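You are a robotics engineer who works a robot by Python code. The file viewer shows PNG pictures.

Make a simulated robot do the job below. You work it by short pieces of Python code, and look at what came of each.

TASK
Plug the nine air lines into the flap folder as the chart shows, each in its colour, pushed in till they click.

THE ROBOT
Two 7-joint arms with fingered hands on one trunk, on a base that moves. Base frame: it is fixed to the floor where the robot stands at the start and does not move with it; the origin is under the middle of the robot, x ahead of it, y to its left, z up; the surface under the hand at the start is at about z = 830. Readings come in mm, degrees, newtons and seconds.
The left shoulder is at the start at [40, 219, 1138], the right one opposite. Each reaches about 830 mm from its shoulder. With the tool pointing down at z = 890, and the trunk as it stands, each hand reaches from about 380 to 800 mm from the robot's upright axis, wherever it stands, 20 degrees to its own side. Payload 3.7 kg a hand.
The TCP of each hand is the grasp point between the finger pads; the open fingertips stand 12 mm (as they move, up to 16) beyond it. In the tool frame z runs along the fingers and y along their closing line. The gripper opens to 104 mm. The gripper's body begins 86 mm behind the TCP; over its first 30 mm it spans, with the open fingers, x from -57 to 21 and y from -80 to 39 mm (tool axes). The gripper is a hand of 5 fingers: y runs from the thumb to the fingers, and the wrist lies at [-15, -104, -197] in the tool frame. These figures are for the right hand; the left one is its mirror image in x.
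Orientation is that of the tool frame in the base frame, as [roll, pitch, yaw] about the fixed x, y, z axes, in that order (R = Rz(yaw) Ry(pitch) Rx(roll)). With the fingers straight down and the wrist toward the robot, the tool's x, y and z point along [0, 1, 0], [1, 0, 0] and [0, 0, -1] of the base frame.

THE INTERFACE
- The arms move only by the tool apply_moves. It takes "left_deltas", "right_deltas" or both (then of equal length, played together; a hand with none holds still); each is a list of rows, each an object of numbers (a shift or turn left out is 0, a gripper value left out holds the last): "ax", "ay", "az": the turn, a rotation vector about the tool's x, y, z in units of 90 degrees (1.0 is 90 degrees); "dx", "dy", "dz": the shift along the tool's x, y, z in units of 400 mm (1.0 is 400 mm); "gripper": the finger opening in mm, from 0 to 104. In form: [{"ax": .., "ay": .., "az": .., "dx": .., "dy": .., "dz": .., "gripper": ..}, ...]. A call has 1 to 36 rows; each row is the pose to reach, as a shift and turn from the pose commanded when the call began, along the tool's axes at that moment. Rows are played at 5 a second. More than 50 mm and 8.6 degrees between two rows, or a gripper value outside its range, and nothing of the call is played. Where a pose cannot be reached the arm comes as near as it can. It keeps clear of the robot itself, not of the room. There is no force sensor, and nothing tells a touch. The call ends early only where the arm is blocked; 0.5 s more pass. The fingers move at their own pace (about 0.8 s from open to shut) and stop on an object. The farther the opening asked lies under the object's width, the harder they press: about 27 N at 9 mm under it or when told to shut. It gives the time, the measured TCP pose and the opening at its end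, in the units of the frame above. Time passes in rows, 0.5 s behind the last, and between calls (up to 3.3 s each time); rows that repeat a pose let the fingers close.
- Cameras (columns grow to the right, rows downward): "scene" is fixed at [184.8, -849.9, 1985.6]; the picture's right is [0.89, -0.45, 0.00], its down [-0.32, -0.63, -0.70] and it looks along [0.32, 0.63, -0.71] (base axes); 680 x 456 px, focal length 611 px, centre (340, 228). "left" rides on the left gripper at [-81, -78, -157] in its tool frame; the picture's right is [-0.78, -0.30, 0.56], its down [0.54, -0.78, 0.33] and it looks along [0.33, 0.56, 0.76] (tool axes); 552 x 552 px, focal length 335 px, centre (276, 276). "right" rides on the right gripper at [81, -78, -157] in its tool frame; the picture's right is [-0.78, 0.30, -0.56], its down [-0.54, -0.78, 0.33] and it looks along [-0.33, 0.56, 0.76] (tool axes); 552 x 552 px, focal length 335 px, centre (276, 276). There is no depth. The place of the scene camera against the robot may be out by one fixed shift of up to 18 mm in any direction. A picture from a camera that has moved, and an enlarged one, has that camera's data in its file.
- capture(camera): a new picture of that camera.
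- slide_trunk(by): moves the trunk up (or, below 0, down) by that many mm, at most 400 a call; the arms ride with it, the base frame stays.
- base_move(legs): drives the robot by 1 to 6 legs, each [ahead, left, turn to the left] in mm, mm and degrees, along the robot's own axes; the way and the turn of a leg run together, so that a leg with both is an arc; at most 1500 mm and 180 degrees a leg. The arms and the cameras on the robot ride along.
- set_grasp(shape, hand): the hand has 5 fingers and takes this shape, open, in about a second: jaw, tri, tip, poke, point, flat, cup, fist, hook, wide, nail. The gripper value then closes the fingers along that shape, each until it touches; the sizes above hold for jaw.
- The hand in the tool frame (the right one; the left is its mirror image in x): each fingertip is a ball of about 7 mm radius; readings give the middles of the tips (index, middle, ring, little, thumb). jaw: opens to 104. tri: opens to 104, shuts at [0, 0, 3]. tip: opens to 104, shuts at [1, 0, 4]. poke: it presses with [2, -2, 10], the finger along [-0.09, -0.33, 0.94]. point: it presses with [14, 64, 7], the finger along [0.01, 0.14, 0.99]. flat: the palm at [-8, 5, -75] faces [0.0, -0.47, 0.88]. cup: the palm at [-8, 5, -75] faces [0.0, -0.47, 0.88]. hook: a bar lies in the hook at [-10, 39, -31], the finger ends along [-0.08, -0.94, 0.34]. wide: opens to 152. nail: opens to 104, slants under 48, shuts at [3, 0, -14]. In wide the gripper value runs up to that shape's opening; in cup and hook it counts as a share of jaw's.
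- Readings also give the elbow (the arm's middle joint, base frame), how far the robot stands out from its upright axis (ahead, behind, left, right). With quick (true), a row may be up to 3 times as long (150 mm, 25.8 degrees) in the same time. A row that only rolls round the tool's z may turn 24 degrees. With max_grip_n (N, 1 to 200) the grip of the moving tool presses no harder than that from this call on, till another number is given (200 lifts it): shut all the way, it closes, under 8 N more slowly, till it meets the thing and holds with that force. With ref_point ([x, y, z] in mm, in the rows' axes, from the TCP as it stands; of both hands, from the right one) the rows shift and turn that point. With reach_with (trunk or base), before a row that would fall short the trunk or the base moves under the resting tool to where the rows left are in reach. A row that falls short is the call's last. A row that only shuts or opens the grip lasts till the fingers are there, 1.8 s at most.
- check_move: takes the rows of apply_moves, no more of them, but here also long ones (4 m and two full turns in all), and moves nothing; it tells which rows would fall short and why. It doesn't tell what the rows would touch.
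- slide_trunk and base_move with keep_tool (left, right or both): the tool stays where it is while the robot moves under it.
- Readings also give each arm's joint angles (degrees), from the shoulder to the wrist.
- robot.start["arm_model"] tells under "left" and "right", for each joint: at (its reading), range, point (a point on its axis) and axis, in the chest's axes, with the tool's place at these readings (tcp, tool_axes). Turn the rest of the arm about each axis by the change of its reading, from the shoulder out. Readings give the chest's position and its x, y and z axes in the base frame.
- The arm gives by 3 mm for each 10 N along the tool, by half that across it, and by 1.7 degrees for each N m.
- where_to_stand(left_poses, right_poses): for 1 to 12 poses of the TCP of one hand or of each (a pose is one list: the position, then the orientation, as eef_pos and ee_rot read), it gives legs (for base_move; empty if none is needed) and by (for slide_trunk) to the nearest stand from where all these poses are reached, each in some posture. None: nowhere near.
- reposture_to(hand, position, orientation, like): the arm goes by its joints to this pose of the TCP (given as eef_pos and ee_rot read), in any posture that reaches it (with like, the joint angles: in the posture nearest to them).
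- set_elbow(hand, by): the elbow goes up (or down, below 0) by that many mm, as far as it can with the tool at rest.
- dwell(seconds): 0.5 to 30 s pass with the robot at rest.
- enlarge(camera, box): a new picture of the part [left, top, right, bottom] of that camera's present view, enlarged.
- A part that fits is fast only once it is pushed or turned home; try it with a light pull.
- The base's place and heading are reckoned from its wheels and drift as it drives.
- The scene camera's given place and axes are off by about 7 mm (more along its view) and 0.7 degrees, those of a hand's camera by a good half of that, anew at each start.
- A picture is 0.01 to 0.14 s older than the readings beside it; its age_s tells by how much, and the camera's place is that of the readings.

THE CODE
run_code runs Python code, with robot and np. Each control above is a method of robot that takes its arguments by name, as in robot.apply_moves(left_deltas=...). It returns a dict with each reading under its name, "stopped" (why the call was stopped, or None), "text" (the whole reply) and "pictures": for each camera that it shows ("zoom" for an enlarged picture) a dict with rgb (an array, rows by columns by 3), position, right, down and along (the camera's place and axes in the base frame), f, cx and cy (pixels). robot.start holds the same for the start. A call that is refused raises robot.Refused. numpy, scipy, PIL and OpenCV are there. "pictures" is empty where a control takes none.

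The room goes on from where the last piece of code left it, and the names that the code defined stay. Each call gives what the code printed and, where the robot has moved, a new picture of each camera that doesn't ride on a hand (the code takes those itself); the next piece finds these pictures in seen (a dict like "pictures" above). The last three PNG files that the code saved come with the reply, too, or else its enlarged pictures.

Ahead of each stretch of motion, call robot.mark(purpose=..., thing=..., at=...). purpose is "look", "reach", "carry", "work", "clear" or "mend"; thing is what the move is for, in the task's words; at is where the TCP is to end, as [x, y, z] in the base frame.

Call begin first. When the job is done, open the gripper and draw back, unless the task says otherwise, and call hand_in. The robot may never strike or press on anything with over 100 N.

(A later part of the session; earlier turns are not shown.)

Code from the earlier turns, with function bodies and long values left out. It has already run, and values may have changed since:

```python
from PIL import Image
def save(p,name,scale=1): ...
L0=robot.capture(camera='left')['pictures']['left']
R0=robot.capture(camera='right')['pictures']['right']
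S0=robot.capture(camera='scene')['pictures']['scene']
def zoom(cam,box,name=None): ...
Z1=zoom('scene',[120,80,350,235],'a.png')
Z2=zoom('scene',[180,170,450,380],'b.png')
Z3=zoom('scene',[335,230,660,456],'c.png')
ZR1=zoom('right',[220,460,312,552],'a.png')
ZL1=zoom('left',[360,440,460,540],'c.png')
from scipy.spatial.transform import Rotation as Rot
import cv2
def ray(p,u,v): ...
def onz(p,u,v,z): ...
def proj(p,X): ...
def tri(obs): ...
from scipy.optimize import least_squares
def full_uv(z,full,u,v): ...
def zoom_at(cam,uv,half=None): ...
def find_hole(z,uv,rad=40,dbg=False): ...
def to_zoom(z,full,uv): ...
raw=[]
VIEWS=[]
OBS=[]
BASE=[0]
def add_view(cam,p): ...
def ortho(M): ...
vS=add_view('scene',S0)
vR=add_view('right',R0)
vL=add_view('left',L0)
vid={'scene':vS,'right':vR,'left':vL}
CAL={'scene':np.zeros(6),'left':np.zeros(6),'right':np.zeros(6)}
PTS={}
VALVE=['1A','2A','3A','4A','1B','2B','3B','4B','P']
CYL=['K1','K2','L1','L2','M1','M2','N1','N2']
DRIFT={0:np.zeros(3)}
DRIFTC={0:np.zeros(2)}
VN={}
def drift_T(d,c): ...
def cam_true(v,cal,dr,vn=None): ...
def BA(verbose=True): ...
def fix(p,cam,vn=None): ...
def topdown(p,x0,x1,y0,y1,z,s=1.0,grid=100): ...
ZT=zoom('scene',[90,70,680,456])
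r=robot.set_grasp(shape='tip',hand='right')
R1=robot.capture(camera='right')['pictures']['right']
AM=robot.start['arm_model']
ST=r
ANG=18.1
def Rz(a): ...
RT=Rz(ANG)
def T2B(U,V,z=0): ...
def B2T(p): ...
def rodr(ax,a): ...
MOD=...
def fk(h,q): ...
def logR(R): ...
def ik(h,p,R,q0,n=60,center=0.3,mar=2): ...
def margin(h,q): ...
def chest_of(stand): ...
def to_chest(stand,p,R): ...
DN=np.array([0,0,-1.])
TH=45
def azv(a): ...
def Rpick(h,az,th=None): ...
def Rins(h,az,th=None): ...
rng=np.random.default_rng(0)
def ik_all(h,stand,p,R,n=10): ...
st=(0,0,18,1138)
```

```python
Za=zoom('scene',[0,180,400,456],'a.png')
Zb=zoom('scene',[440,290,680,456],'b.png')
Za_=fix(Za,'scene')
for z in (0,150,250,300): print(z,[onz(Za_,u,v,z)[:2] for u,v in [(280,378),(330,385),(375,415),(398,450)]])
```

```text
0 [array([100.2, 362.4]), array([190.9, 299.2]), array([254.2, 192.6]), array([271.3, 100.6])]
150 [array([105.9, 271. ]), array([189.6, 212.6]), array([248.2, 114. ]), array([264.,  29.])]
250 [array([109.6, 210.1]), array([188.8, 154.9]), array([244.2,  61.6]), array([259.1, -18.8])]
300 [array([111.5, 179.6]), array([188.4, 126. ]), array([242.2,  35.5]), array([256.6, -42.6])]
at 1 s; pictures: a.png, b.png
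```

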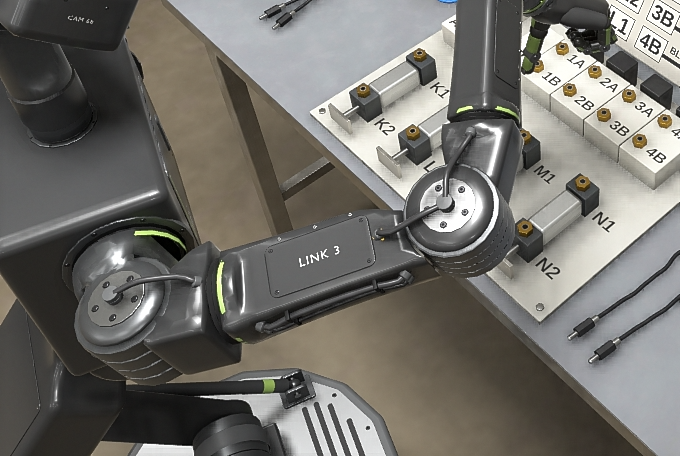

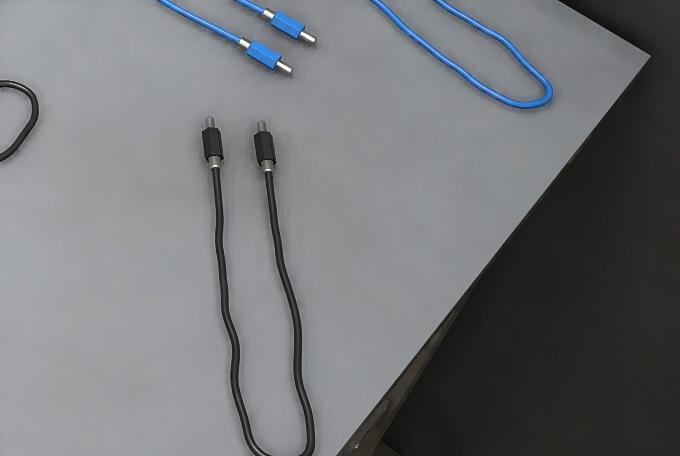

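```python
def rotv(ax,a):
    ax=np.broadcast_to(ax,np.shape(a)+(3,)) if np.ndim(ax)==1 else ax
    return Rot.from_rotvec(ax*np.asarray(a)[...,None]).as_matrix()
def sang(n,a,b):
    a=a-(a@n)[...,None]*n;b=b-(b@n)[...,None]*n
    return np.arctan2(np.cross(a,b)@n,np.sum(a*b,-1))
def dec3(R,n1,n2,n3,br):
    A=n1@n3;B=n1@np.cross(n2,n3);c=np.clip(np.einsum('i,nij,j->n',n1,R,n3)/np.hypot(A,B),-1,1)
    be=np.arctan2(B,A)+br*np.arccos(c);Rb=rotv(n2,be)
    al=sang(n1,Rb@n3,R@n3);ga=-sang(n3,np.einsum('nji,j->ni',Rb,n1),np.einsum('nji,j->ni',R,n1))
    return np.c_[al,be,ga]
ZM={}
for h in MOD:
    q0=np.zeros(7);p0,R0_,P,A=fk(h,q0);ZM[h]=dict(S=P[1],E=P[3],W=P[5],A=A,wt=R0_.T@(P[5]-p0),R=R0_)
    g=np.linspace(2,144,300);ZM[h]['g']=g;ZM[h]['dg']=np.array([np.linalg.norm(P[3]+rodr(A[3],np.radians(a))@(P[5]-P[3])-P[1]) for a in g])
    print(h,ZM[h]['wt'],ZM[h]['dg'][[0,20,100,-1]])
PSI=np.radians(np.arange(-180,180,5.))
wrap=lambda a:(a+180)%360-180
def aik(h,pc,Rc,psi=PSI):
    """all solutions over swivel; returns q[2,n,7] for wrist family (j6<0, j6>0), elbow[n,3]"""
    Z=ZM[h];A=Z['A'];w=pc+Rc@Z['wt'];v=w-Z['S'];d=np.linalg.norm(v);k=int(np.argmax(Z['dg']))
    if d>Z['dg'][k] or d<Z['dg'][-1]: return None
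    q4=np.interp(-d,-Z['dg'][k:],Z['g'][k:]);R4=rodr(A[3],np.radians(q4));w0=Z['E']+R4@(Z['W']-Z['E'])-Z['S'];e0=Z['E']-Z['S']
    def fr(a,b):
        a=a/np.linalg.norm(a);b=b-(b@a)*a;b/=np.linalg.norm(b);return np.c_[a,b,np.cross(a,b)]
    Rs=rotv(v/d,psi*(1 if h=='right' else -1))@(fr(v,DN+np.array([-1e-3,0,0]))@fr(w0,e0).T)
    best=None
    for br in (1,-1):
        qs=wrap(np.degrees(dec3(Rs,A[0],A[1],A[2],br)));m=MOD[h]['rng'][:3];mg=np.minimum(qs-m[:,0],m[:,1]-qs).min(1)
        if best is None: best=(qs,mg)
        else:
            u=(mg>best[1])&(best[1]<0);best[0][u]=qs[u]
    Rw=np.einsum('nji,jk->nik',Rs@R4,Rc@Z['R'].T);out=[]
    for br in (1,-1):
        qw=wrap(np.degrees(dec3(Rw,A[4],A[5],A[6],br)));out.append(np.c_[best[0],np.full(len(psi),q4),qw])
    if out[0][0,5]>out[1][0,5]: out=out[::-1]
    return np.array(out),Rs@e0+Z['S']
def margs(h,q):
    m=MOD[h]['rng'];return np.minimum(q-m[:,0],m[:,1]-q).min(-1)
pc,Rc=to_chest(st,PTS['N1']+[0,0,15],Rins('right',90+ANG));Q,E=aik('right',pc,Rc)
for i in range(24,66,4): print(np.degrees(PSI[i]).round(),Q[0,i],margs('right',Q[0,i]).round(),E[i],np.linalg.norm(fk('right',Q[0,i])[0]-pc).round(2))
# plug zooms
PZ={}
for k,uv in dict(KA=(358,387),KB=(519,342),BA=(534,306),BB=(541,260)).items(): PZ[k]=zoom_at('scene',uv)
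def tile(ims,name,cols=2,scale=1):
    ims=[np.asarray(i).astype(np.uint8) for i in ims];H=max(i.shape[0] for i in ims);W=max(i.shape[1] for i in ims);rows=-(-len(ims)//cols)
    o=np.zeros((H*rows,W*cols,3),np.uint8)
    for k,i in enumerate(ims): o[k//cols*H:k//cols*H+i.shape[0],k%cols*W:k%cols*W+i.shape[1]]=i
    im=Image.fromarray(o)
    if scale!=1: im=im.resize((int(im.width*scale),int(im.height*scale)),Image.LANCZOS)
    im.save(name)
tile([PZ[k]['rgb'] for k in PZ],'a.png')
```

```text
left [  15.  -104.4 -197.3] [610.6 611.  570.9 227.8]
right [ -15.  -104.5 -197.2] [610.6 611.  570.8 227.6]
-60.0 [ 29.   54.3 -22.6  94.2  86.8 -53.   26. ] 50.0 [ 147.2 -474.1 -158.4] 0.09
-40.0 [ 24.1  40.6  -4.7  94.2  75.1 -68.   23.2] 47.0 [ 155.2 -426.2 -212.5] 0.08
-20.0 [ 24.7  26.6   9.2  94.2  63.4 -82.1  17.7] 33.0 [ 174.4 -365.6 -247.9] 0.07
0.0 [ 28.7  13.1  22.1  94.2  50.6 -94.9   9.4] 20.0 [ 202.5 -299.6 -260.2] 0.06
20.0 [  35.5    0.7   35.5   94.2   35.5 -105.2   -1.8] 10.0 [ 236.  -236.3 -247.9] 0.06
40.0 [  45.1   -9.6   50.5   94.2   17.8 -112.1  -16.1] 3.0 [ 270.9 -183.2 -212.7] 0.08
60.0 [  57.5  -16.8   67.6   94.2   -1.8 -114.2  -32.4] 1.0 [ 303.1 -146.7 -158.6] 0.11
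80.0 [  72.   -20.    86.5   94.2  -21.1 -111.2  -48.5] 3.0 [ 328.5 -131.2  -92.3] 0.14
100.0 [  86.8  -18.5  105.7   94.2  -38.3 -103.6  -62.3] 4.0 [ 344.2 -138.6  -21.7] 0.17
120.0 [100.  -12.6 123.5  94.2 -53.  -92.8 -73. ] 10.0 [ 348.3 -168.1   44.7] 0.19
140.0 [110.7  -3.3 139.3  94.2 -65.5 -79.7 -80.7] 8.0 [ 340.2 -216.    98.8] 0.19
at 1 s; pictures: a.png
```

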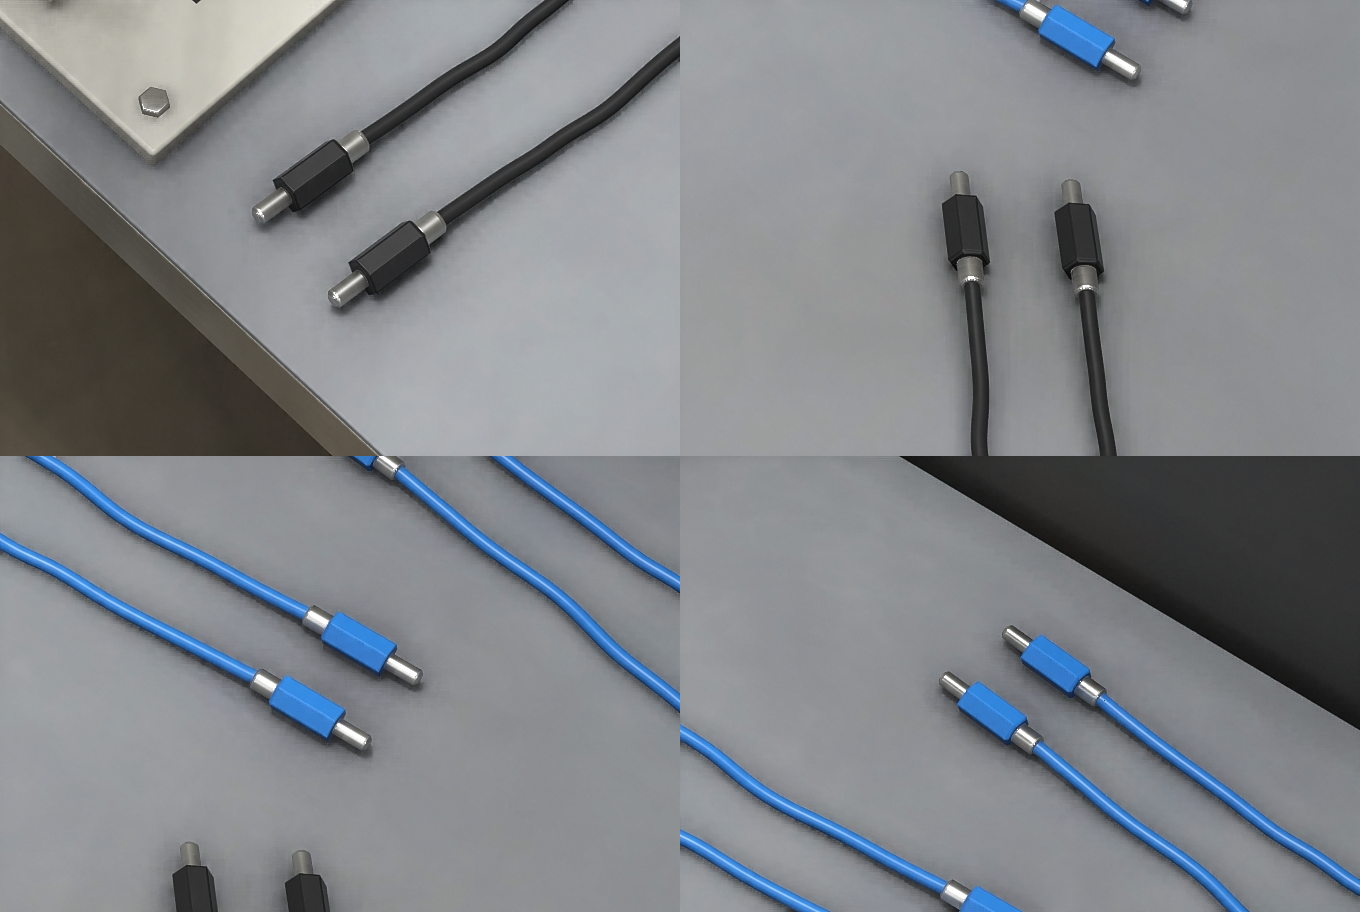

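```python
from scipy.spatial import ConvexHull
DIM=dict(Lb=26.,Rb=8.,rs=3.7,Ls=14.,rc=5.,Lc=10.)
def plug_parts(D=None):
    D=D or DIM;hb=D['Lb']/2
    def ring(r,x,n,ph=0): a=np.arange(n)*2*np.pi/n+ph;return np.c_[np.full(n,x),r*np.cos(a),r*np.sin(a)]
    body=np.vstack([ring(D['Rb'],hb,6),ring(D['Rb'],-hb+1,6),ring(D['Rb']-1,-hb,6)])
    stem=np.vstack([ring(D['rs'],hb,24),ring(D['rs'],hb+D['Ls']-2,24),ring(D['rs']-0.5,hb+D['Ls']-0.8,24),ring(D['rs']-1.6,hb+D['Ls'],24)])
    col=np.vstack([ring(D['rc'],-hb,24),ring(D['rc'],-hb-D['Lc']+0.7,24),ring(D['rc']-0.8,-hb-D['Lc'],24)])
    return [body,stem,col]
def projN(p,X):
    d=X-p['position'];zc=d@p['along'];return np.c_[p['cx']+p['f']*(d@p['right'])/zc,p['cy']+p['f']*(d@p['down'])/zc]
def contour(p,c,R,step=4,D=None):
    parts=plug_parts(D);uv=[projN(p,P@R.T+c) for P in parts];hs=[ConvexHull(u) for u in uv];out=[]
    for k in range(3):
        vs=hs[k].vertices;acc=0
        for i,j in zip(vs,np.roll(vs,-1)):
            e=uv[k][j]-uv[k][i];L=np.linalg.norm(e)
            if L<1e-6: continue
            n=np.array([e[1],-e[0]])/L
            while acc<L:
                s=acc/L;q=uv[k][i]+e*s;acc+=step
                if any(m!=k and (hs[m].equations[:,:2]@q+hs[m].equations[:,2]).max()<1.5 for m in range(3)): continue
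                if k==2 and parts[2][i,0]<-20 and parts[2][j,0]<-20: continue
                out.append((k,i,j,s,q[0],q[1],n[0],n[1]))
            acc-=L
    return np.array(out),uv,hs
def pose_R(a,roll=0):
    a=np.array(a,float)/np.linalg.norm(a);ref=np.array([0,0,1.]) if abs(a[2])<0.8 else np.array([1.,0,0])
    y=np.cross(ref,a);y/=np.linalg.norm(y);return np.c_[a,y,np.cross(a,y)]@rodr(np.array([1.,0,0]),np.radians(roll))
def feat(p):
    if '_f' not in p:
        im=np.asarray(p['rgb']).astype(np.float32);p['_f']=cv2.GaussianBlur(np.sqrt(im+10)*16,(0,0),0.9)
    return p['_f']
def search(p,C,rg):
    s=np.arange(-rg-1,rg+1.01,0.5);U=C[:,4,None]+C[:,6,None]*s-0.5;V=C[:,5,None]+C[:,7,None]*s-0.5
    pr=cv2.remap(feat(p),U.astype(np.float32),V.astype(np.float32),cv2.INTER_LINEAR,borderMode=cv2.BORDER_REPLICATE)
    g=np.linalg.norm(pr[:,4:]-pr[:,:-4],axis=2);s=s[2:-2]
    gw=np.minimum(g,40)*np.exp(-0.5*(s/(0.8*rg))**2)+0.15*g;i=gw.argmax(1);ar=np.arange(len(i))
    for _ in range(3):
        ii=np.clip(i,1,len(s)-2);i=np.where(g[ar,ii+1]>g[ar,ii],ii+1,np.where(g[ar,ii-1]>g[ar,ii],ii-1,ii))
    i=np.clip(i,1,len(s)-2);a,b,c=g[ar,i-1],g[ar,i],g[ar,i+1];off=np.clip(0.5*(a-c)/np.minimum(a-2*b+c,-1e-3),-1,1)*0.5
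    w=np.clip((b-8)/25,0,1);H,W=p['rgb'].shape[:2];w*=(C[:,4]>2)&(C[:,4]<W-2)&(C[:,5]>2)&(C[:,5]<H-2)
    if p.get('mask') is not None: w*=~p['mask'][np.clip(C[:,5].astype(int),0,H-1),np.clip(C[:,4].astype(int),0,W-1)]
    return s[i]+off,w
def fit_plug(views,c,R,mode='table',rgs=(3,2,1.2,0.8,0.6),dims=False,prior=None,pw=(1,1,1)):
    c=np.array(c,float);D=dict(DIM);keys=list(D);c0=c.copy();R0=R.copy()
    def app(x):
        DD={k:D[k]+x[6+i] for i,k in enumerate(keys)} if dims else D
        if mode=='table': return c+np.array([x[0],x[1],0]),Rz(x[5])@R@rodr(np.array([1.,0,0]),np.radians(x[3])*0),DD
        return c+x[:3],Rot.from_rotvec(np.radians(x[3:6])).as_matrix()@R,DD
    for rg in rgs:
        data=[]
        for p in views:
            ppm=p['f']/((c-p['position'])@p['along']);C,_,_=contour(p,c,R,max(2,ppm*0.8),D);d,w=search(p,C,max(2,rg*ppm));w=w*np.array(pw)[C[:,0].astype(int)]
            data.append((p,C,C[:,4:6]+C[:,6:8]*d[:,None],w,ppm))
        def res(x):
            cc,RR,DD=app(x);parts=plug_parts(DD);offs=np.cumsum([0]+[len(q) for q in parts]);allp=np.vstack(parts);r=[]
            for p,C,tg,w,ppm in data:
                o=offs[C[:,0].astype(int)];X=allp[o+C[:,1].astype(int)]*(1-C[:,3:4])+allp[o+C[:,2].astype(int)]*C[:,3:4]
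                r.append(w*np.sum((projN(p,X@RR.T+cc)-tg)*C[:,6:8],1)/ppm)
            r.append(x*0.01)
            if prior is not None: r.append(np.r_[(cc-c0)/prior[0],np.degrees(logR(RR@R0.T))/prior[1]]*0.5)
            return np.concatenate(r)
        s=least_squares(res,np.zeros(12 if dims else 6),loss='cauchy',f_scale=max(0.2,rg*0.25),max_nfev=15)
        c,R,D=app(s.x)
    return (c,R,D) if dims else (c,R)
def overlay(p,poses=(),pts=(),crop=None,scale=1,col=(255,0,255)):
    im=np.asarray(p['rgb']).astype(np.uint8).copy();o=np.zeros(2)
    if crop is not None:
        X,hw=crop;u=proj(p,X);H,W=im.shape[:2];o=np.array([int(np.clip(u[0]-hw,0,W-2*hw)),int(np.clip(u[1]-hw,0,H-2*hw))]);im=im[o[1]:o[1]+2*hw,o[0]:o[0]+2*hw]
    if scale!=1: im=cv2.resize(im,None,fx=scale,fy=scale,interpolation=cv2.INTER_CUBIC)
    im=np.ascontiguousarray(im)
    for c,R in poses:
        C,_,_=contour(p,c,R,5/scale)
        for u,v in C[:,4:6]: cv2.circle(im,(int(((u-o[0])*scale-.5)*16),int(((v-o[1])*scale-.5)*16)),10,col,-1,cv2.LINE_AA,4)
    for X in pts:
        u=(proj(p,X)-o)*scale;cv2.drawMarker(im,(int(u[0]),int(u[1])),(0,255,0),cv2.MARKER_CROSS,9,1)
    return im
ZP=834.5
def init_plug(p,tip,col,z=None):
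    z=z or ZP;A=onz(p,*tip,z);B=onz(p,*col,z);a=(A-B)/np.linalg.norm(A-B);return (A+B)/2-a*2,pose_R(a)
PL={};ims=[]
for k,(z,tip,col) in dict(KA1=('KA',(258,217),(364,138)),KA2=('KA',(334,301),(442,218)),KB1=('KB',(280,174),(292,278)),KB2=('KB',(391,182),(406,288)),BA1=('BA',(421,223),(305,156)),BA2=('BA',(370,288),(254,222)),BB1=('BB',(325,173),(420,241)),BB2=('BB',(262,220),(357,289))).items():
    p=fix(PZ[z],'scene');c,R=init_plug(p,tip,col);c,R,D=fit_plug([p],c,R,dims=True);PL[k]=(c,R)
    print(k,B2T(c),round(np.degrees(np.arctan2(R[1,0],R[0,0]))-ANG,1),{a:round(b,1) for a,b in D.items()});ims.append(overlay(p,[(c,R)],crop=(c,80),scale=2))
for p,tip,col in [(fix(ZR1,'right'),(250,518),(280,231)),(fix(ZR1,'right'),(415,516),(436,239)),(fix(ZL1,'left'),(309,447),(148,228)),(fix(ZL1,'left'),(424,327),(224,144))]:
    c,R=init_plug(p,tip,col);c,R,D=fit_plug([p],c,R,dims=True);print(B2T(c),round(np.degrees(np.arctan2(R[1,0],R[0,0]))-ANG,1),{a:round(b,1) for a,b in D.items()});ims.append(overlay(p,[(c,R)],crop=(c,160)))
tile(ims,'a.png',4)
```

```text
KA1 [ 397.6 -394.4  834.5] -185.5 {'Lb': np.float64(25.5), 'Rb': np.float64(7.6), 'rs': np.float64(1.6), 'Ls': np.float64(13.1), 'rc': np.float64(3.0), 'Lc': np.float64(-31.5)}
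KA2 [ 393.2 -437.2  834.5] -185.8 {'Lb': np.float64(24.9), 'Rb': np.float64(9.3), 'rs': np.float64(2.5), 'Ls': np.float64(13.3), 'rc': np.float64(2.6), 'Lc': np.float64(-65.7)}
KB1 [ 707.3 -576.3  834.5] 40.3 {'Lb': np.float64(25.7), 'Rb': np.float64(7.6), 'rs': np.float64(3.5), 'Ls': np.float64(14.3), 'rc': np.float64(4.5), 'Lc': np.float64(11.5)}
KB2 [ 734.2 -608.   834.5] 40.0 {'Lb': np.float64(25.6), 'Rb': np.float64(7.6), 'rs': np.float64(3.4), 'Ls': np.float64(14.3), 'rc': np.float64(2.8), 'Lc': np.float64(27.7)}
BA1 [ 856.3 -550.8  834.5] -87.1 {'Lb': np.float64(25.6), 'Rb': np.float64(6.9), 'rs': np.float64(3.5), 'Ls': np.float64(12.5), 'rc': np.float64(3.0), 'Lc': np.float64(-18.5)}
BA2 [ 814.4 -553.4  834.5] -89.3 {'Lb': np.float64(24.1), 'Rb': np.float64(7.1), 'rs': np.float64(2.5), 'Ls': np.float64(14.6), 'rc': np.float64(4.5), 'Lc': np.float64(-18.4)}
BB1 [ 988.9 -494.9  834.5] 83.3 {'Lb': np.float64(26.0), 'Rb': np.float64(6.8), 'rs': np.float64(2.4), 'Ls': np.float64(13.2), 'rc': np.float64(4.0), 'Lc': np.float64(79.2)}
BB2 [ 947.3 -490.8  834.5] 83.1 {'Lb': np.float64(26.1), 'Rb': np.float64(6.9), 'rs': np.float64(2.5), 'Ls': np.float64(13.0), 'rc': np.float64(4.1), 'Lc': np.float64(269.8)}
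[ 397.6 -394.   834.5] -187.4 {'Lb': np.float64(24.9), 'Rb': np.float64(7.3), 'rs': np.float64(3.1), 'Ls': np.float64(13.8), 'rc': np.float64(2.4), 'Lc': np.float64(-90.7)}
[ 393.7 -435.7  834.5] -187.3 {'Lb': np.float64(25.0), 'Rb': np.float64(7.0), 'rs': np.float64(3.5), 'Ls': np.float64(12.7), 'rc': np.float64(2.2), 'Lc': np.float64(-43.2)}
[453.7 405.8 834.5] -180.9 {'Lb': np.float64(25.4), 'Rb': np.float64(7.9), 'rs': np.float64(1.2), 'Ls': np.float64(14.1), 'rc': np.float64(4.4), 'Lc': np.float64(41.7)}
[455.3 374.  834.5] -171.4 {'Lb': np.float64(24.9), 'Rb': np.float64(7.6), 'rs': np.float64(0.9), 'Ls': np.float64(13.5), 'rc': np.float64(2.8), 'Lc': np.float64(1049.6)}
at 1 s; pictures: a.png
```

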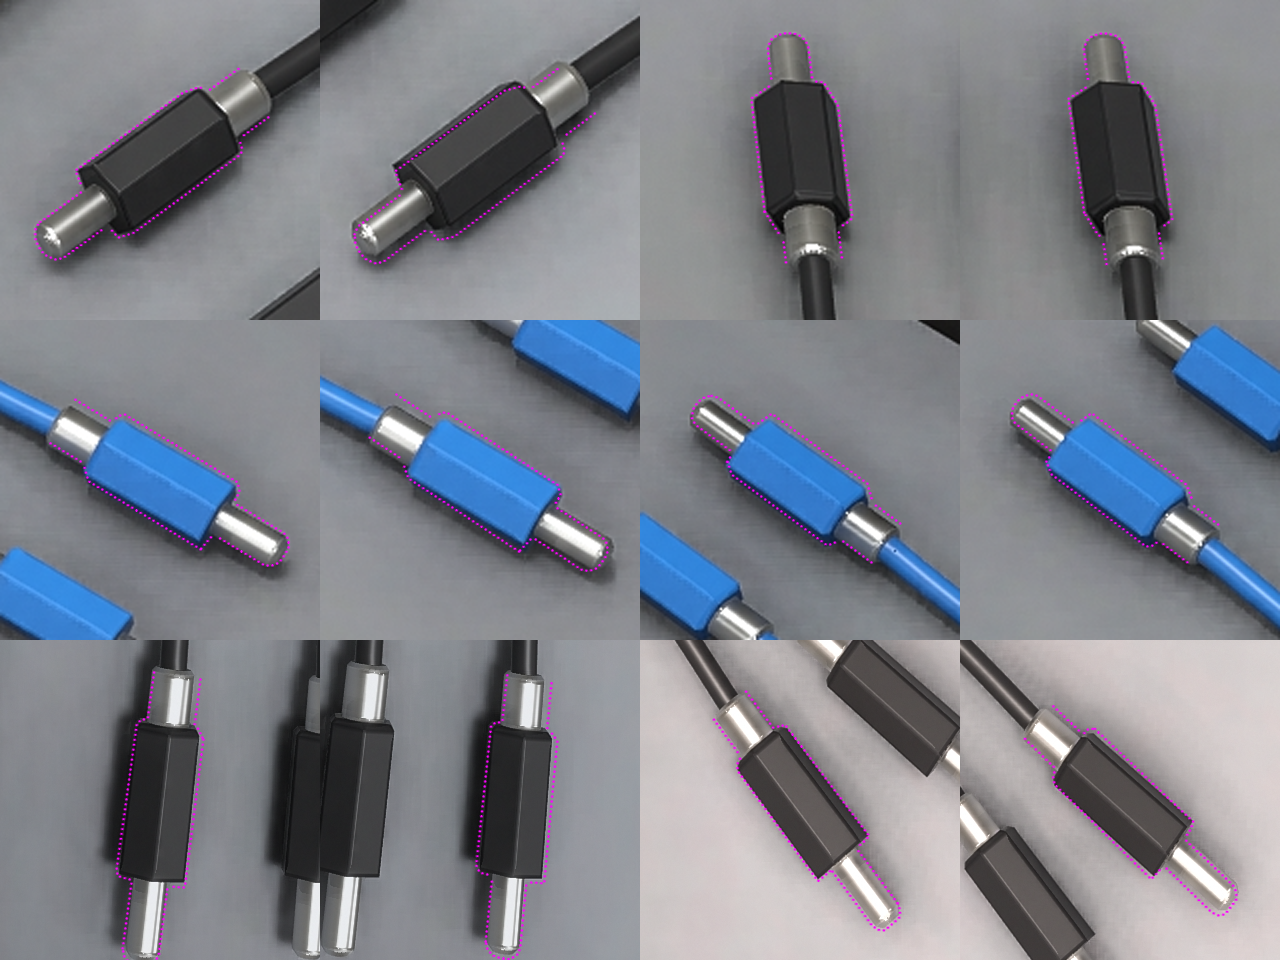

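```python
DIM.update(Lb=25.6,Rb=7.4,rs=3.5,Ls=13.6,rc=4.5,Lc=10.)
def wire(p,c,R,crop,scale):
    im=overlay(p,[],crop=crop,scale=scale);X,hw=crop;u=proj(p,X);H,W=p['rgb'].shape[:2];o=np.array([int(np.clip(u[0]-hw,0,W-2*hw)),int(np.clip(u[1]-hw,0,H-2*hw))])
    B=plug_parts()[0];uv=(projN(p,B@R.T+c)-o)*scale
    for k in range(12): cv2.circle(im,(int(uv[k,0]),int(uv[k,1])),2,(255,0,255),-1)
    return im
ims=[]
for roll in (0,30):
  for k,z in [('KA1','KA'),('KB1','KB'),('BA1','BA')]:
    p=fix(PZ[z],'scene');c,R=PL[k];R=pose_R(R[:,0],roll);c,R=fit_plug([p],c,R,rgs=(1.2,0.8,0.6),pw=(1,.3,.3));ims.append(wire(p,c,R,(c,55),4))
tile(ims,'a.png',3)
```

```text
at 1 s; pictures: a.png
```

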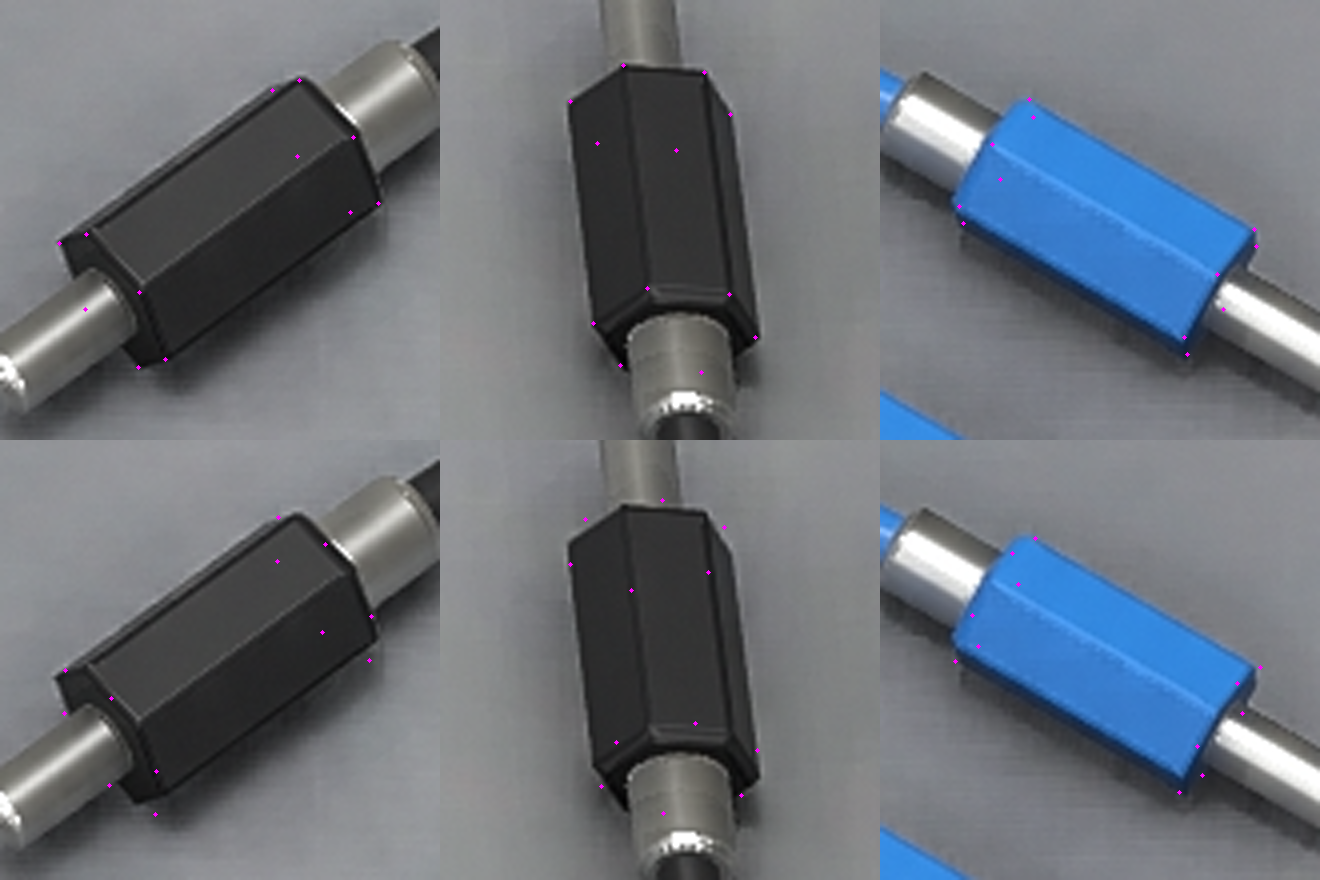

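```python
def tcp_of(r,h):
    return np.array(r[h+'_eef_pos'],float),Rot.from_euler('xyz',r[h+'_ee_rot'],degrees=True).as_matrix()
zh=fix(zoom('scene',[330,170,400,217]),'scene');p,R=tcp_of(ST,'right')
tips=[p+R@np.array(t) for t in ST['right_fingertips']]
im=overlay(zh,pts=tips);print(zh['f'],im.shape)
Image.fromarray(im).resize((1360,912),Image.LANCZOS).save('a.png')
zr=fix(zoom('right',[210,200,400,390]),'right');Image.fromarray(overlay(zr,pts=tips)).save('b.png')
R0f=fix(R0,'right');Z2f=fix(Z2,'scene')
for a,b in [((564,153),(319,328)),((588,168),(358,343)),((571,180),(355,363)),((546,167),(312,349))]:
    X,e=tri([(Z2f,*a),(R0f,b[0]/1.5,b[1]/1.5)]);print(B2T(X),e)
# chart top corners
S0f=fix(S0,'scene');L0f=fix(L0,'left')
X,e=tri([(S0f,729/2,154/2),(L0f,349/1.5,113/1.5)]);print('chart TL',B2T(X),e)
X,e=tri([(S0f,985/2,291/2),(R0f,492/1.5,28/1.5)]);print('chart TR',B2T(X),e)
X,e=tri([(S0f,883/2,500/2),(R0f,337/1.5,328/1.5)]);print('chart BR',B2T(X),e)
print('chart BL',B2T(onz(L0f,540/1.5,303/1.5,829)),'foot',B2T(onz(S0f,967/2,430/2,829)))
for nm,uv in dict(bFL=(375,497),bFR=(655,750),bBR=(896,540),tFL=(192,350),tBL=(563,160),tBR=(1338,622)).items(): print(nm,B2T(onz(S0f,uv[0]/2,uv[1]/2,829)))
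for n in PTS: print(n,B2T(PTS[n]))
```

```text
5927.0 (456, 680, 3)
[ 765.5 -255.5  881.1] [0.5, 0.5]
[ 760.5 -293.6  888.5] [0.0, 0.0]
[ 735.3 -291.7  888.9] [2.0, 2.0]
[ 740.8 -252.5  876.8] [2.9, 2.9]
chart TL [ 961.5  125.1 1088.7] [0.9, 0.9]
chart TR [ 962.6 -292.6 1089. ] [0.4, 0.4]
chart BR [ 813.6 -293.8  833.3] [4.3, 4.3]
chart BL [815.1 122.7 829. ] foot [1003.1 -289.8  829. ]
bFL [363.8 169.7 829. ]
bFR [ 365.5 -347.4  829. ]
bBR [ 781.5 -344.2  829. ]
tFL [341.6 596.2 829. ]
tBL [1052.1  601.   829. ]
tBR [1049.  -784.4  829. ]
1A [703.8 -43.  888.2]
1B [649.3 -43.  888.2]
2A [ 703.8 -114.6  888.2]
2B [ 649.2 -114.7  888.2]
3A [ 703.8 -186.1  888.2]
3B [ 649.2 -186.1  888.2]
4A [ 703.8 -257.5  888.2]
4B [ 649.2 -257.5  888.2]
AIR [664.3 112.7 888.2]
K1 [535.6 102.9 888.1]
K2 [426.2 102.6 888.1]
L2 [426.2 -16.5 888.1]
M1 [ 535.  -135.7  888.1]
M2 [ 425.7 -135.7  888.1]
N1 [ 535.1 -254.7  888.1]
N2 [ 426.  -254.9  888.1]
P [688.9   0.6 888.2]
t1 [ 371.9 -391.6  834.2]
t2 [ 368.  -432.8  834.2]
t3 [427.2 406.2 834.4]
t4 [429.2 368.9 834.3]
at 1 s; pictures: a.png, b.png
```

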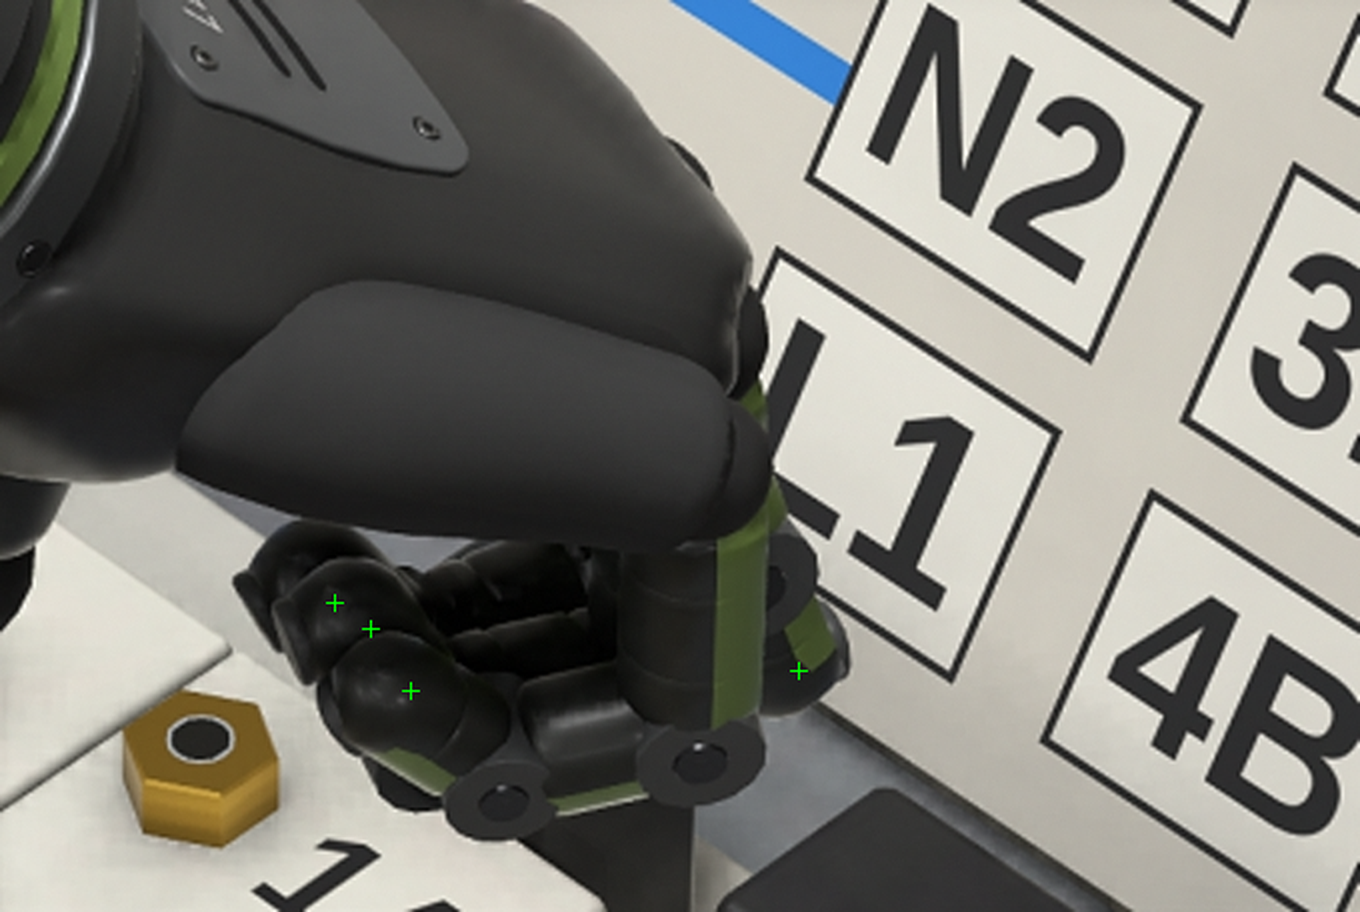

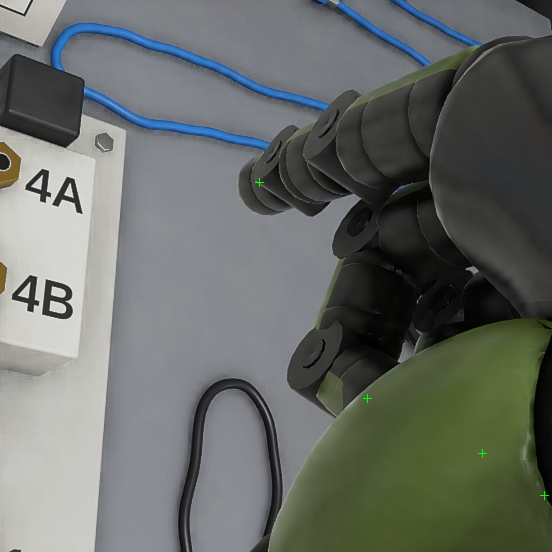

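```python
TH=42
PTS.setdefault('L1',T2B(535.3,-16.4,888.1))
PSI2=np.radians(np.arange(-110,11,10.))
def stand_T(U,V,hd,z): b=T2B(U,V);return (b[0],b[1],hd+ANG,z)
def score(h,stand,p,R,fam=(0,),full=False):
    pc,Rc=to_chest(stand,p,R);s=aik(h,pc,Rc,PSI2)
    if s is None: return (-99,None) if full else -99
    Q,E=s;d=np.linalg.norm(pc+Rc@ZM[h]['wt']-ZM[h]['S']);c,Rb=chest_of(stand);Ew=E@Rb.T+c;U=(Ew@RT)[:,0]
    sc=np.minimum(margs(h,Q[list(fam)]),np.where(U>280,(Ew[:,2]-915)/2,99));sc=np.minimum(sc,(606-d)/1.5);sc=np.minimum(sc,(np.abs(E[:,1])-190)/2)
    sc=np.minimum(sc,np.abs(Q[list(fam)][...,5])*1.5+5)
    i=np.unravel_index(sc.argmax(),sc.shape)
    return (sc[i],Q[fam[i[0]],i[1]]) if full else sc[i]
def azT(R): return wrap(np.degrees(np.arctan2(R[1,0],R[0,0]))-ANG)
def task_pick(h,k,fam=(0,)): c,R=PL[k];return (h,[(c,Rpick(h,azT(R)+ANG))],fam)
def task_ins(h,port,azs,fam=(0,)): return (h,[(PTS[port]+[0,0,25],Rins(h,a+ANG)) for a in azs],fam)
def eval_stand(s,tasks):
    stand=stand_T(*s);return [max(score(h,stand,p,R,fam) for p,R in alts) for h,alts,fam in tasks]
def best_stand(tasks,s0,w=0.01,n=400,Umax=170,hd=(-60,60),seed=0,zr=(1030,1230)):
    g=np.random.default_rng(seed);s0=np.array(s0,float);lo=np.array([-200,-900,hd[0],zr[0]]);hi=np.array([Umax,750,hd[1],zr[1]])
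    def f(s): return min(min(eval_stand(s,tasks)),35)-w*np.linalg.norm((s-s0)*[1,1,4,1])
    best=(f(np.clip(s0,lo,hi)),np.clip(s0,lo,hi))
    for i in range(n):
        s=g.uniform(lo,hi) if i<n//3 else np.clip(best[1]+g.normal(size=4)*[50,70,14,35]*(1.05-i/n)*1.5,lo,hi)
        v=f(s)
        if v>best[0]: best=(v,s)
    return best[1],np.round(eval_stand(best[1],tasks))
import time;t0=time.time()
cur=(0,0,-18,1138)
RI=(60,90,110)
print('BA',best_stand([task_pick('right','BA1'),task_pick('right','BA2'),task_ins('right','3A',RI),task_ins('right','N2',RI)],cur))
print('BA,3A',best_stand([task_pick('right','BA1'),task_pick('right','BA2'),task_ins('right','3A',RI)],cur))
print('KA',best_stand([task_pick('right','KA1'),task_pick('right','KA2'),task_ins('right','3B',RI),task_ins('right','N1',RI)],cur))
print('KB',best_stand([task_pick('right','KB1',(0,1)),task_ins('right','4B',RI)],cur))
print('KB left',best_stand([task_pick('left','KB1',(0,1)),task_ins('left','4B',(-60,-90,-110))],cur))
print('BB left',best_stand([task_pick('left','BB2',(0,1))],cur))
print('BB right',best_stand([task_pick('right','BB2',(0,1))],cur,hd=(-60,100)))
print(time.time()-t0)
```

```text
BA (array([ 151.2, -553. ,   32.9, 1194.5]), array([22., 23., 44., 22.]))
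BA,3A (array([ 137.5,  -61.2,   14.2, 1108. ]), array([35., 55., 48.]))
KA (array([ 125.9,  251.1,   23.1, 1230. ]), array([27., 27., 46., 35.]))
KB (array([ 124.9, -259. ,    8.4, 1050.2]), array([35., 39.]))
KB left (array([   4.3, -310.1,  -53. , 1213.1]), array([36., 36.]))
BB left (array([  93.5, -533.3,  -58.2, 1043.3]), array([35.]))
BB right (array([   0.,    0.,  -18., 1138.]), array([-99]))
14.636292219161987
at 1 s; pictures: none, as the robot has not moved
```

```python
for s in [(130,-260,8,1138),(130,-260,8,1230),(100,-150,15,1138),(100,-150,15,1230),(60,-150,20,1138),(60,-150,20,1230),(60,-300,20,1138),(60,-300,30,1138),(60,-300,30,1230),(30,-100,30,1138)]:
    print(s,'picks',np.round(eval_stand(s,[task_pick('right',k,(0,1)) for k in ['BA1','BA2','KB1','KB2','KA1','KA2']])))
    for port in ['3A','N1','N2']:
        print('    ',port,np.round(eval_stand(s,[task_ins('right',port,[a]) for a in (45,60,75,90,105,120,135,150,180)])))
```

```text
(130, -260, 8, 1138) picks [25. 39. 26.  1. 10.  9.]
     3A [ 23.  36.  41.  46.  55.  55.  39.   8. -99.]
     N1 [ 7.  3.  2.  6. 13. 22. 32. 43. 35.]
     N2 [-99. -99. -99. -99. -99. -99.   9.  18.  37.]
(130, -260, 8, 1230) picks [  3.  25.   4. -99.  15.  14.]
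     3A [ 31.  44.  49.  54.  53.  51.  24. -99. -99.]
     N1 [16. 13. 12. 15. 21. 30. 40. 50. 38.]
     N2 [  8.   2. -99.   0.   4.  10.  18.  26.  44.]
(100, -150, 15, 1138) picks [ 20.  44. -99. -99.   4.   2.]
     3A [ 29.  30.  34.  41.  52.  58.  43.  13. -99.]
     N1 [-99. -99. -99.   6.  14.  24.  34.  42.  27.]
     N2 [-99. -99. -99. -99. -99.   3.  12.  20.  34.]
(100, -150, 15, 1230) picks [ -1.  21. -99. -99.   9.   7.]
     3A [ 36.  38.  42.  49.  60.  57.  28.  -0. -99.]
     N1 [ 5.  5.  9. 15. 23. 32. 42. 45. 32.]
     N2 [-99. -99. -99. -99.   6.  13.  20.  28.  39.]
(60, -150, 20, 1138) picks [  5.  28. -99. -99.   2.  -0.]
     3A [ 33.  35.  39.  47.  58.  57.  27.  -2. -99.]
     N1 [-99. -99.   3.  10.  20.  30.  40.  40.  26.]
     N2 [-99. -99. -99. -99. -99.   8.  17.  25.  32.]
(60, -150, 20, 1230) picks [-99.   6. -99. -99.   7.   6.]
     3A [ 39.  43.  47.  55.  66.  42.  13. -99. -99.]
     N1 [ 8.  9. 13. 19. 28. 38. 48. 43. 28.]
     N2 [-99. -99. -99.   3.   9.  17.  25.  33.  38.]
(60, -300, 20, 1138) picks [  5.  29.  17. -99.   7.   7.]
     3A [ 27.  39.  50.  55.  58.  48.  18. -99. -99.]
     N1 [10.  9.  9. 12. 19. 28. 39. 51. 33.]
     N2 [  1. -99. -99. -99. -99.   6.  15.  25.  40.]
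(60, -300, 30, 1138) picks [27. 38. 28.  3. 11. 10.]
     3A [ 22.  36.  40.  45.  54.  64.  41.  11. -99.]
     N1 [ 6.  2.  2.  5. 12. 21. 31. 42. 35.]
     N2 [-99. -99. -99. -99. -99. -99.   8.  17.  36.]
(60, -300, 30, 1230) picks [  5.  27.   6. -99.  15.  14.]
     3A [ 30.  43.  48.  53.  62.  55.  26.  -3. -99.]
     N1 [16. 12. 11. 15. 21. 29. 39. 49. 38.]
     N2 [  7.   2. -99. -99.   3.   9.  17.  26.  43.]
(30, -100, 30, 1138) picks [ -4.  20. -99. -99.  -2.  -3.]
     3A [ 31.  33.  39.  48.  60.  52.  24. -99. -99.]
     N1 [-99. -99.   6.  15.  25.  29.  42.  36.  21.]
     N2 [-99. -99. -99. -99.   6.  14.  23.  25.  29.]
at 1 s; pictures: none, as the robot has not moved
```

```python
LOG=[]
def upd(r):
    global ST
    ST=r
    if r.get('stopped'): print('STOPPED:',r['stopped'])
    return r
def o2w(p,R=None):
    Rd,td=drift_T(DRIFT[BASE[0]],DRIFTC[BASE[0]]);return (Rd@p+td) if R is None else (Rd@p+td,Rd@R)
def w2o(p,R=None):
    Rd,td=drift_T(DRIFT[BASE[0]],DRIFTC[BASE[0]]);return Rd.T@(p-td) if R is None else (Rd.T@(p-td),Rd.T@R)
def tcp(h): return o2w(*tcp_of(ST,h))
def cur_stand():
    x,y,hd=ST['robot x, y, heading'];p=B2T(o2w(np.array([x,y,0.])));return np.array([p[0],p[1],hd+DRIFT[BASE[0]][2]-ANG,ST['chest position'][2]])
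def mark(purpose,thing,at): robot.mark(purpose=purpose,thing=thing,at=[round(float(a),1) for a in w2o(np.array(at,float))])
def leg_to(s0,s1):
    d=Rz(-s0[2])@np.array([s1[0]-s0[0],s1[1]-s0[1],0]);th=wrap(s1[2]-s0[2]);k=np.sinc(np.radians(th)/2/np.pi);v=Rz(-th/2)@d/k
    return [round(float(v[0]),1),round(float(v[1]),1),round(float(th),1)]
def drive(*stands,**kw):
    s=cur_stand();legs=[]
    for t in stands: legs.append(leg_to(s,t));s=t
    old=(DRIFT[BASE[0]].copy(),DRIFTC[BASE[0]].copy())
    r=upd(robot.base_move(legs=legs,**kw));x,y,hd=r['robot x, y, heading'];pw=o2w(np.array([x,y,0.]))
    BASE[0]+=1;DRIFTC[BASE[0]]=np.array([x,y]);DRIFT[BASE[0]]=np.array([pw[0]-x,pw[1]-y,old[0][2]])
    print('legs',legs,'->',cur_stand());return r
print(cur_stand())
mark('reach','blue air line',PL['BA2'][0])
r=drive((130,-260,8));print(r['text'])
```

```text
[  -1.6   -0.1  -18.2 1138. ]
legs [[155.5, -249.3, 26.2]] -> [ 131.3 -262.6    8.  1137.4]
time: 3.5
left_eef_pos: [379.2, 376.0, 1175.8]
left_ee_rot: [-180.0, 0.1, 116.3]
left_finger_gap: 103.7
left_shape: jaw
left_fingertips: [[-5.6, 58.4, 2.3], [11.0, 58.6, 3.5], [27.8, 60.3, 0.3], [43.3, 57.6, -19.1], [0.0, -58.6, 2.1]]
left_joint angles: [3.1, 107.8, 26.2, 98.3, 103.4, -79.2, 16.1]
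left_elbow: [20.0, 281.0, 1246.3]
right_eef_pos: [749.2, 14.9, 1106.2]
right_ee_rot: [-179.8, 0.1, 116.2]
right_finger_gap: 98.3
right_shape: tip
right_fingertips: [[0.4, 58.0, 1.9], [-8.5, -2.8, -46.3], [-24.6, -7.2, -56.2], [-37.0, -8.5, -61.4], [-0.4, -59.5, 1.8]]
right_joint angles: [103.6, 18.2, -78.9, 78.5, -112.3, 88.7, -121.7]
right_elbow: [636.8, -322.5, 1212.7]
trunk travel left (down, up): [-375.0, 96.0]
robot x, y, heading: [206.4, -208.8, 26.1]
stands out: [655.0, 359.0, 588.0, 369.0]
chest position: [204.4, -202.9, 1137.4]
chest axes: [[0.897, 0.4419, -0.002], [-0.4419, 0.897, -0.0014], [0.0011, 0.0022, 1.0]]
at 4 s; pictures: scene
```

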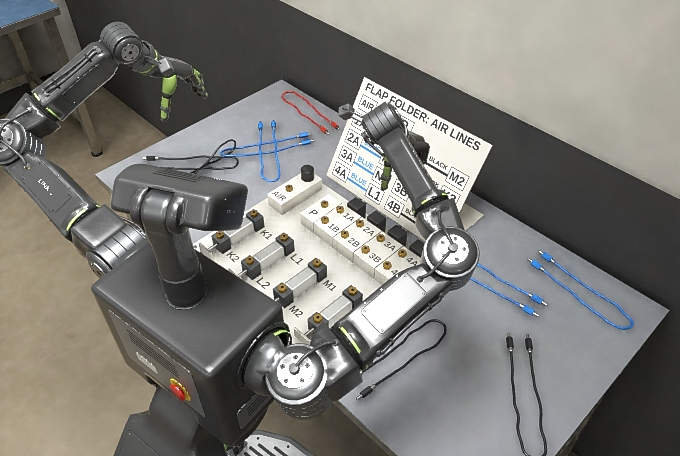

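```python
PORTS=VALVE+CYL+['AIR'];USED=set()
def cap(cam):
    p=robot.capture(camera=cam)['pictures'][cam];p['base']=BASE[0];return p
def observe(cam,names=None,rad_mm=14,view=None,verbose=True,maxn=20):
    full=cap(cam);pf=fix(full,cam);W,H=(680,456) if cam=='scene' else (552,552);got=[];zs=[]
    for n in names or [q for q in PORTS if q not in USED]:
        zc=(PTS[n]-pf['position'])@pf['along']
        if zc<50: continue
        uv=proj(pf,PTS[n])
        if not(8<uv[0]<W-8 and 8<uv[1]<H-8): continue
        z=None
        for zz in zs:
            t=to_zoom(zz,full,uv);m=20*zz['f']/zc
            if m<t[0]<zz['rgb'].shape[1]-m and m<t[1]<zz['rgb'].shape[0]-m: z=zz
        if z is None: z=zoom_at(cam,uv);zs.append(z)
        ppm=z['f']/zc;hh=find_hole(z,to_zoom(z,full,uv),rad=rad_mm*ppm)
        if hh is None: continue
        if not(6.8<hh['d']/ppm<13 and np.hypot(hh['u']-hh['uo'],hh['v']-hh['vo'])<0.25*ppm): continue
        f=full_uv(z,full,hh['u'],hh['v']);got.append((n,f,f-uv))
        if len(got)>=maxn: break
    if got:
        vi=0 if cam=='scene' else add_view(cam,full)
        for n,f,_ in got:
            if not any(o[0]==vi and o[1]==n for o in OBS): OBS.append((vi,n,f,0.1))
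    if verbose: print(cam,[(n,tuple(d.round(1).tolist())) for n,f,d in got])
    return full
observe('scene');a=observe('left');b=observe('right');BA()
tile([a['rgb'],b['rgb']],'a.png')
```

```text
scene [('1A', (0.0, 0.0)), ('2A', (0.0, -0.0)), ('3A', (-0.0, 0.0)), ('4A', (0.0, 0.0)), ('1B', (0.0, 0.0)), ('2B', (0.0, -0.0)), ('3B', (-0.0, 0.0)), ('4B', (0.0, 0.0)), ('P', (0.0, -0.0)), ('K1', (-0.0, 0.1)), ('K2', (0.0, -0.0)), ('L1', (0.0, -0.0)), ('L2', (-0.0, 0.0)), ('M1', (0.0, -0.0)), ('M2', (0.2, -0.1)), ('N1', (-0.0, 0.0)), ('N2', (0.0, 0.0)), ('AIR', (0.0, -0.0))]
left [('P', (1.5, 1.0)), ('K1', (2.1, 1.7)), ('AIR', (1.4, 1.2))]
right [('2A', (-0.1, 1.9)), ('3A', (0.3, 1.5)), ('4A', (0.5, 1.1)), ('2B', (0.1, 2.3)), ('3B', (0.5, 1.8)), ('4B', (0.8, 1.4))]
cost 6.1 h [887.76 887.91 834.14]
scene [-10.59  -1.05  -3.23  -0.48  -0.43  -0.26]
left [ 1.37 -2.49 -5.02  0.21  0.16 -0.17]
right [-2.27 -1.81 -1.61 -0.03  0.    0.18]
{0: 0.33, 1: 0.17, 2: 0.06, 3: 0.02, 4: 0.02}
{1: array([ 0.13,  2.8 , -0.21])}
at 4 s; pictures: a.png
```

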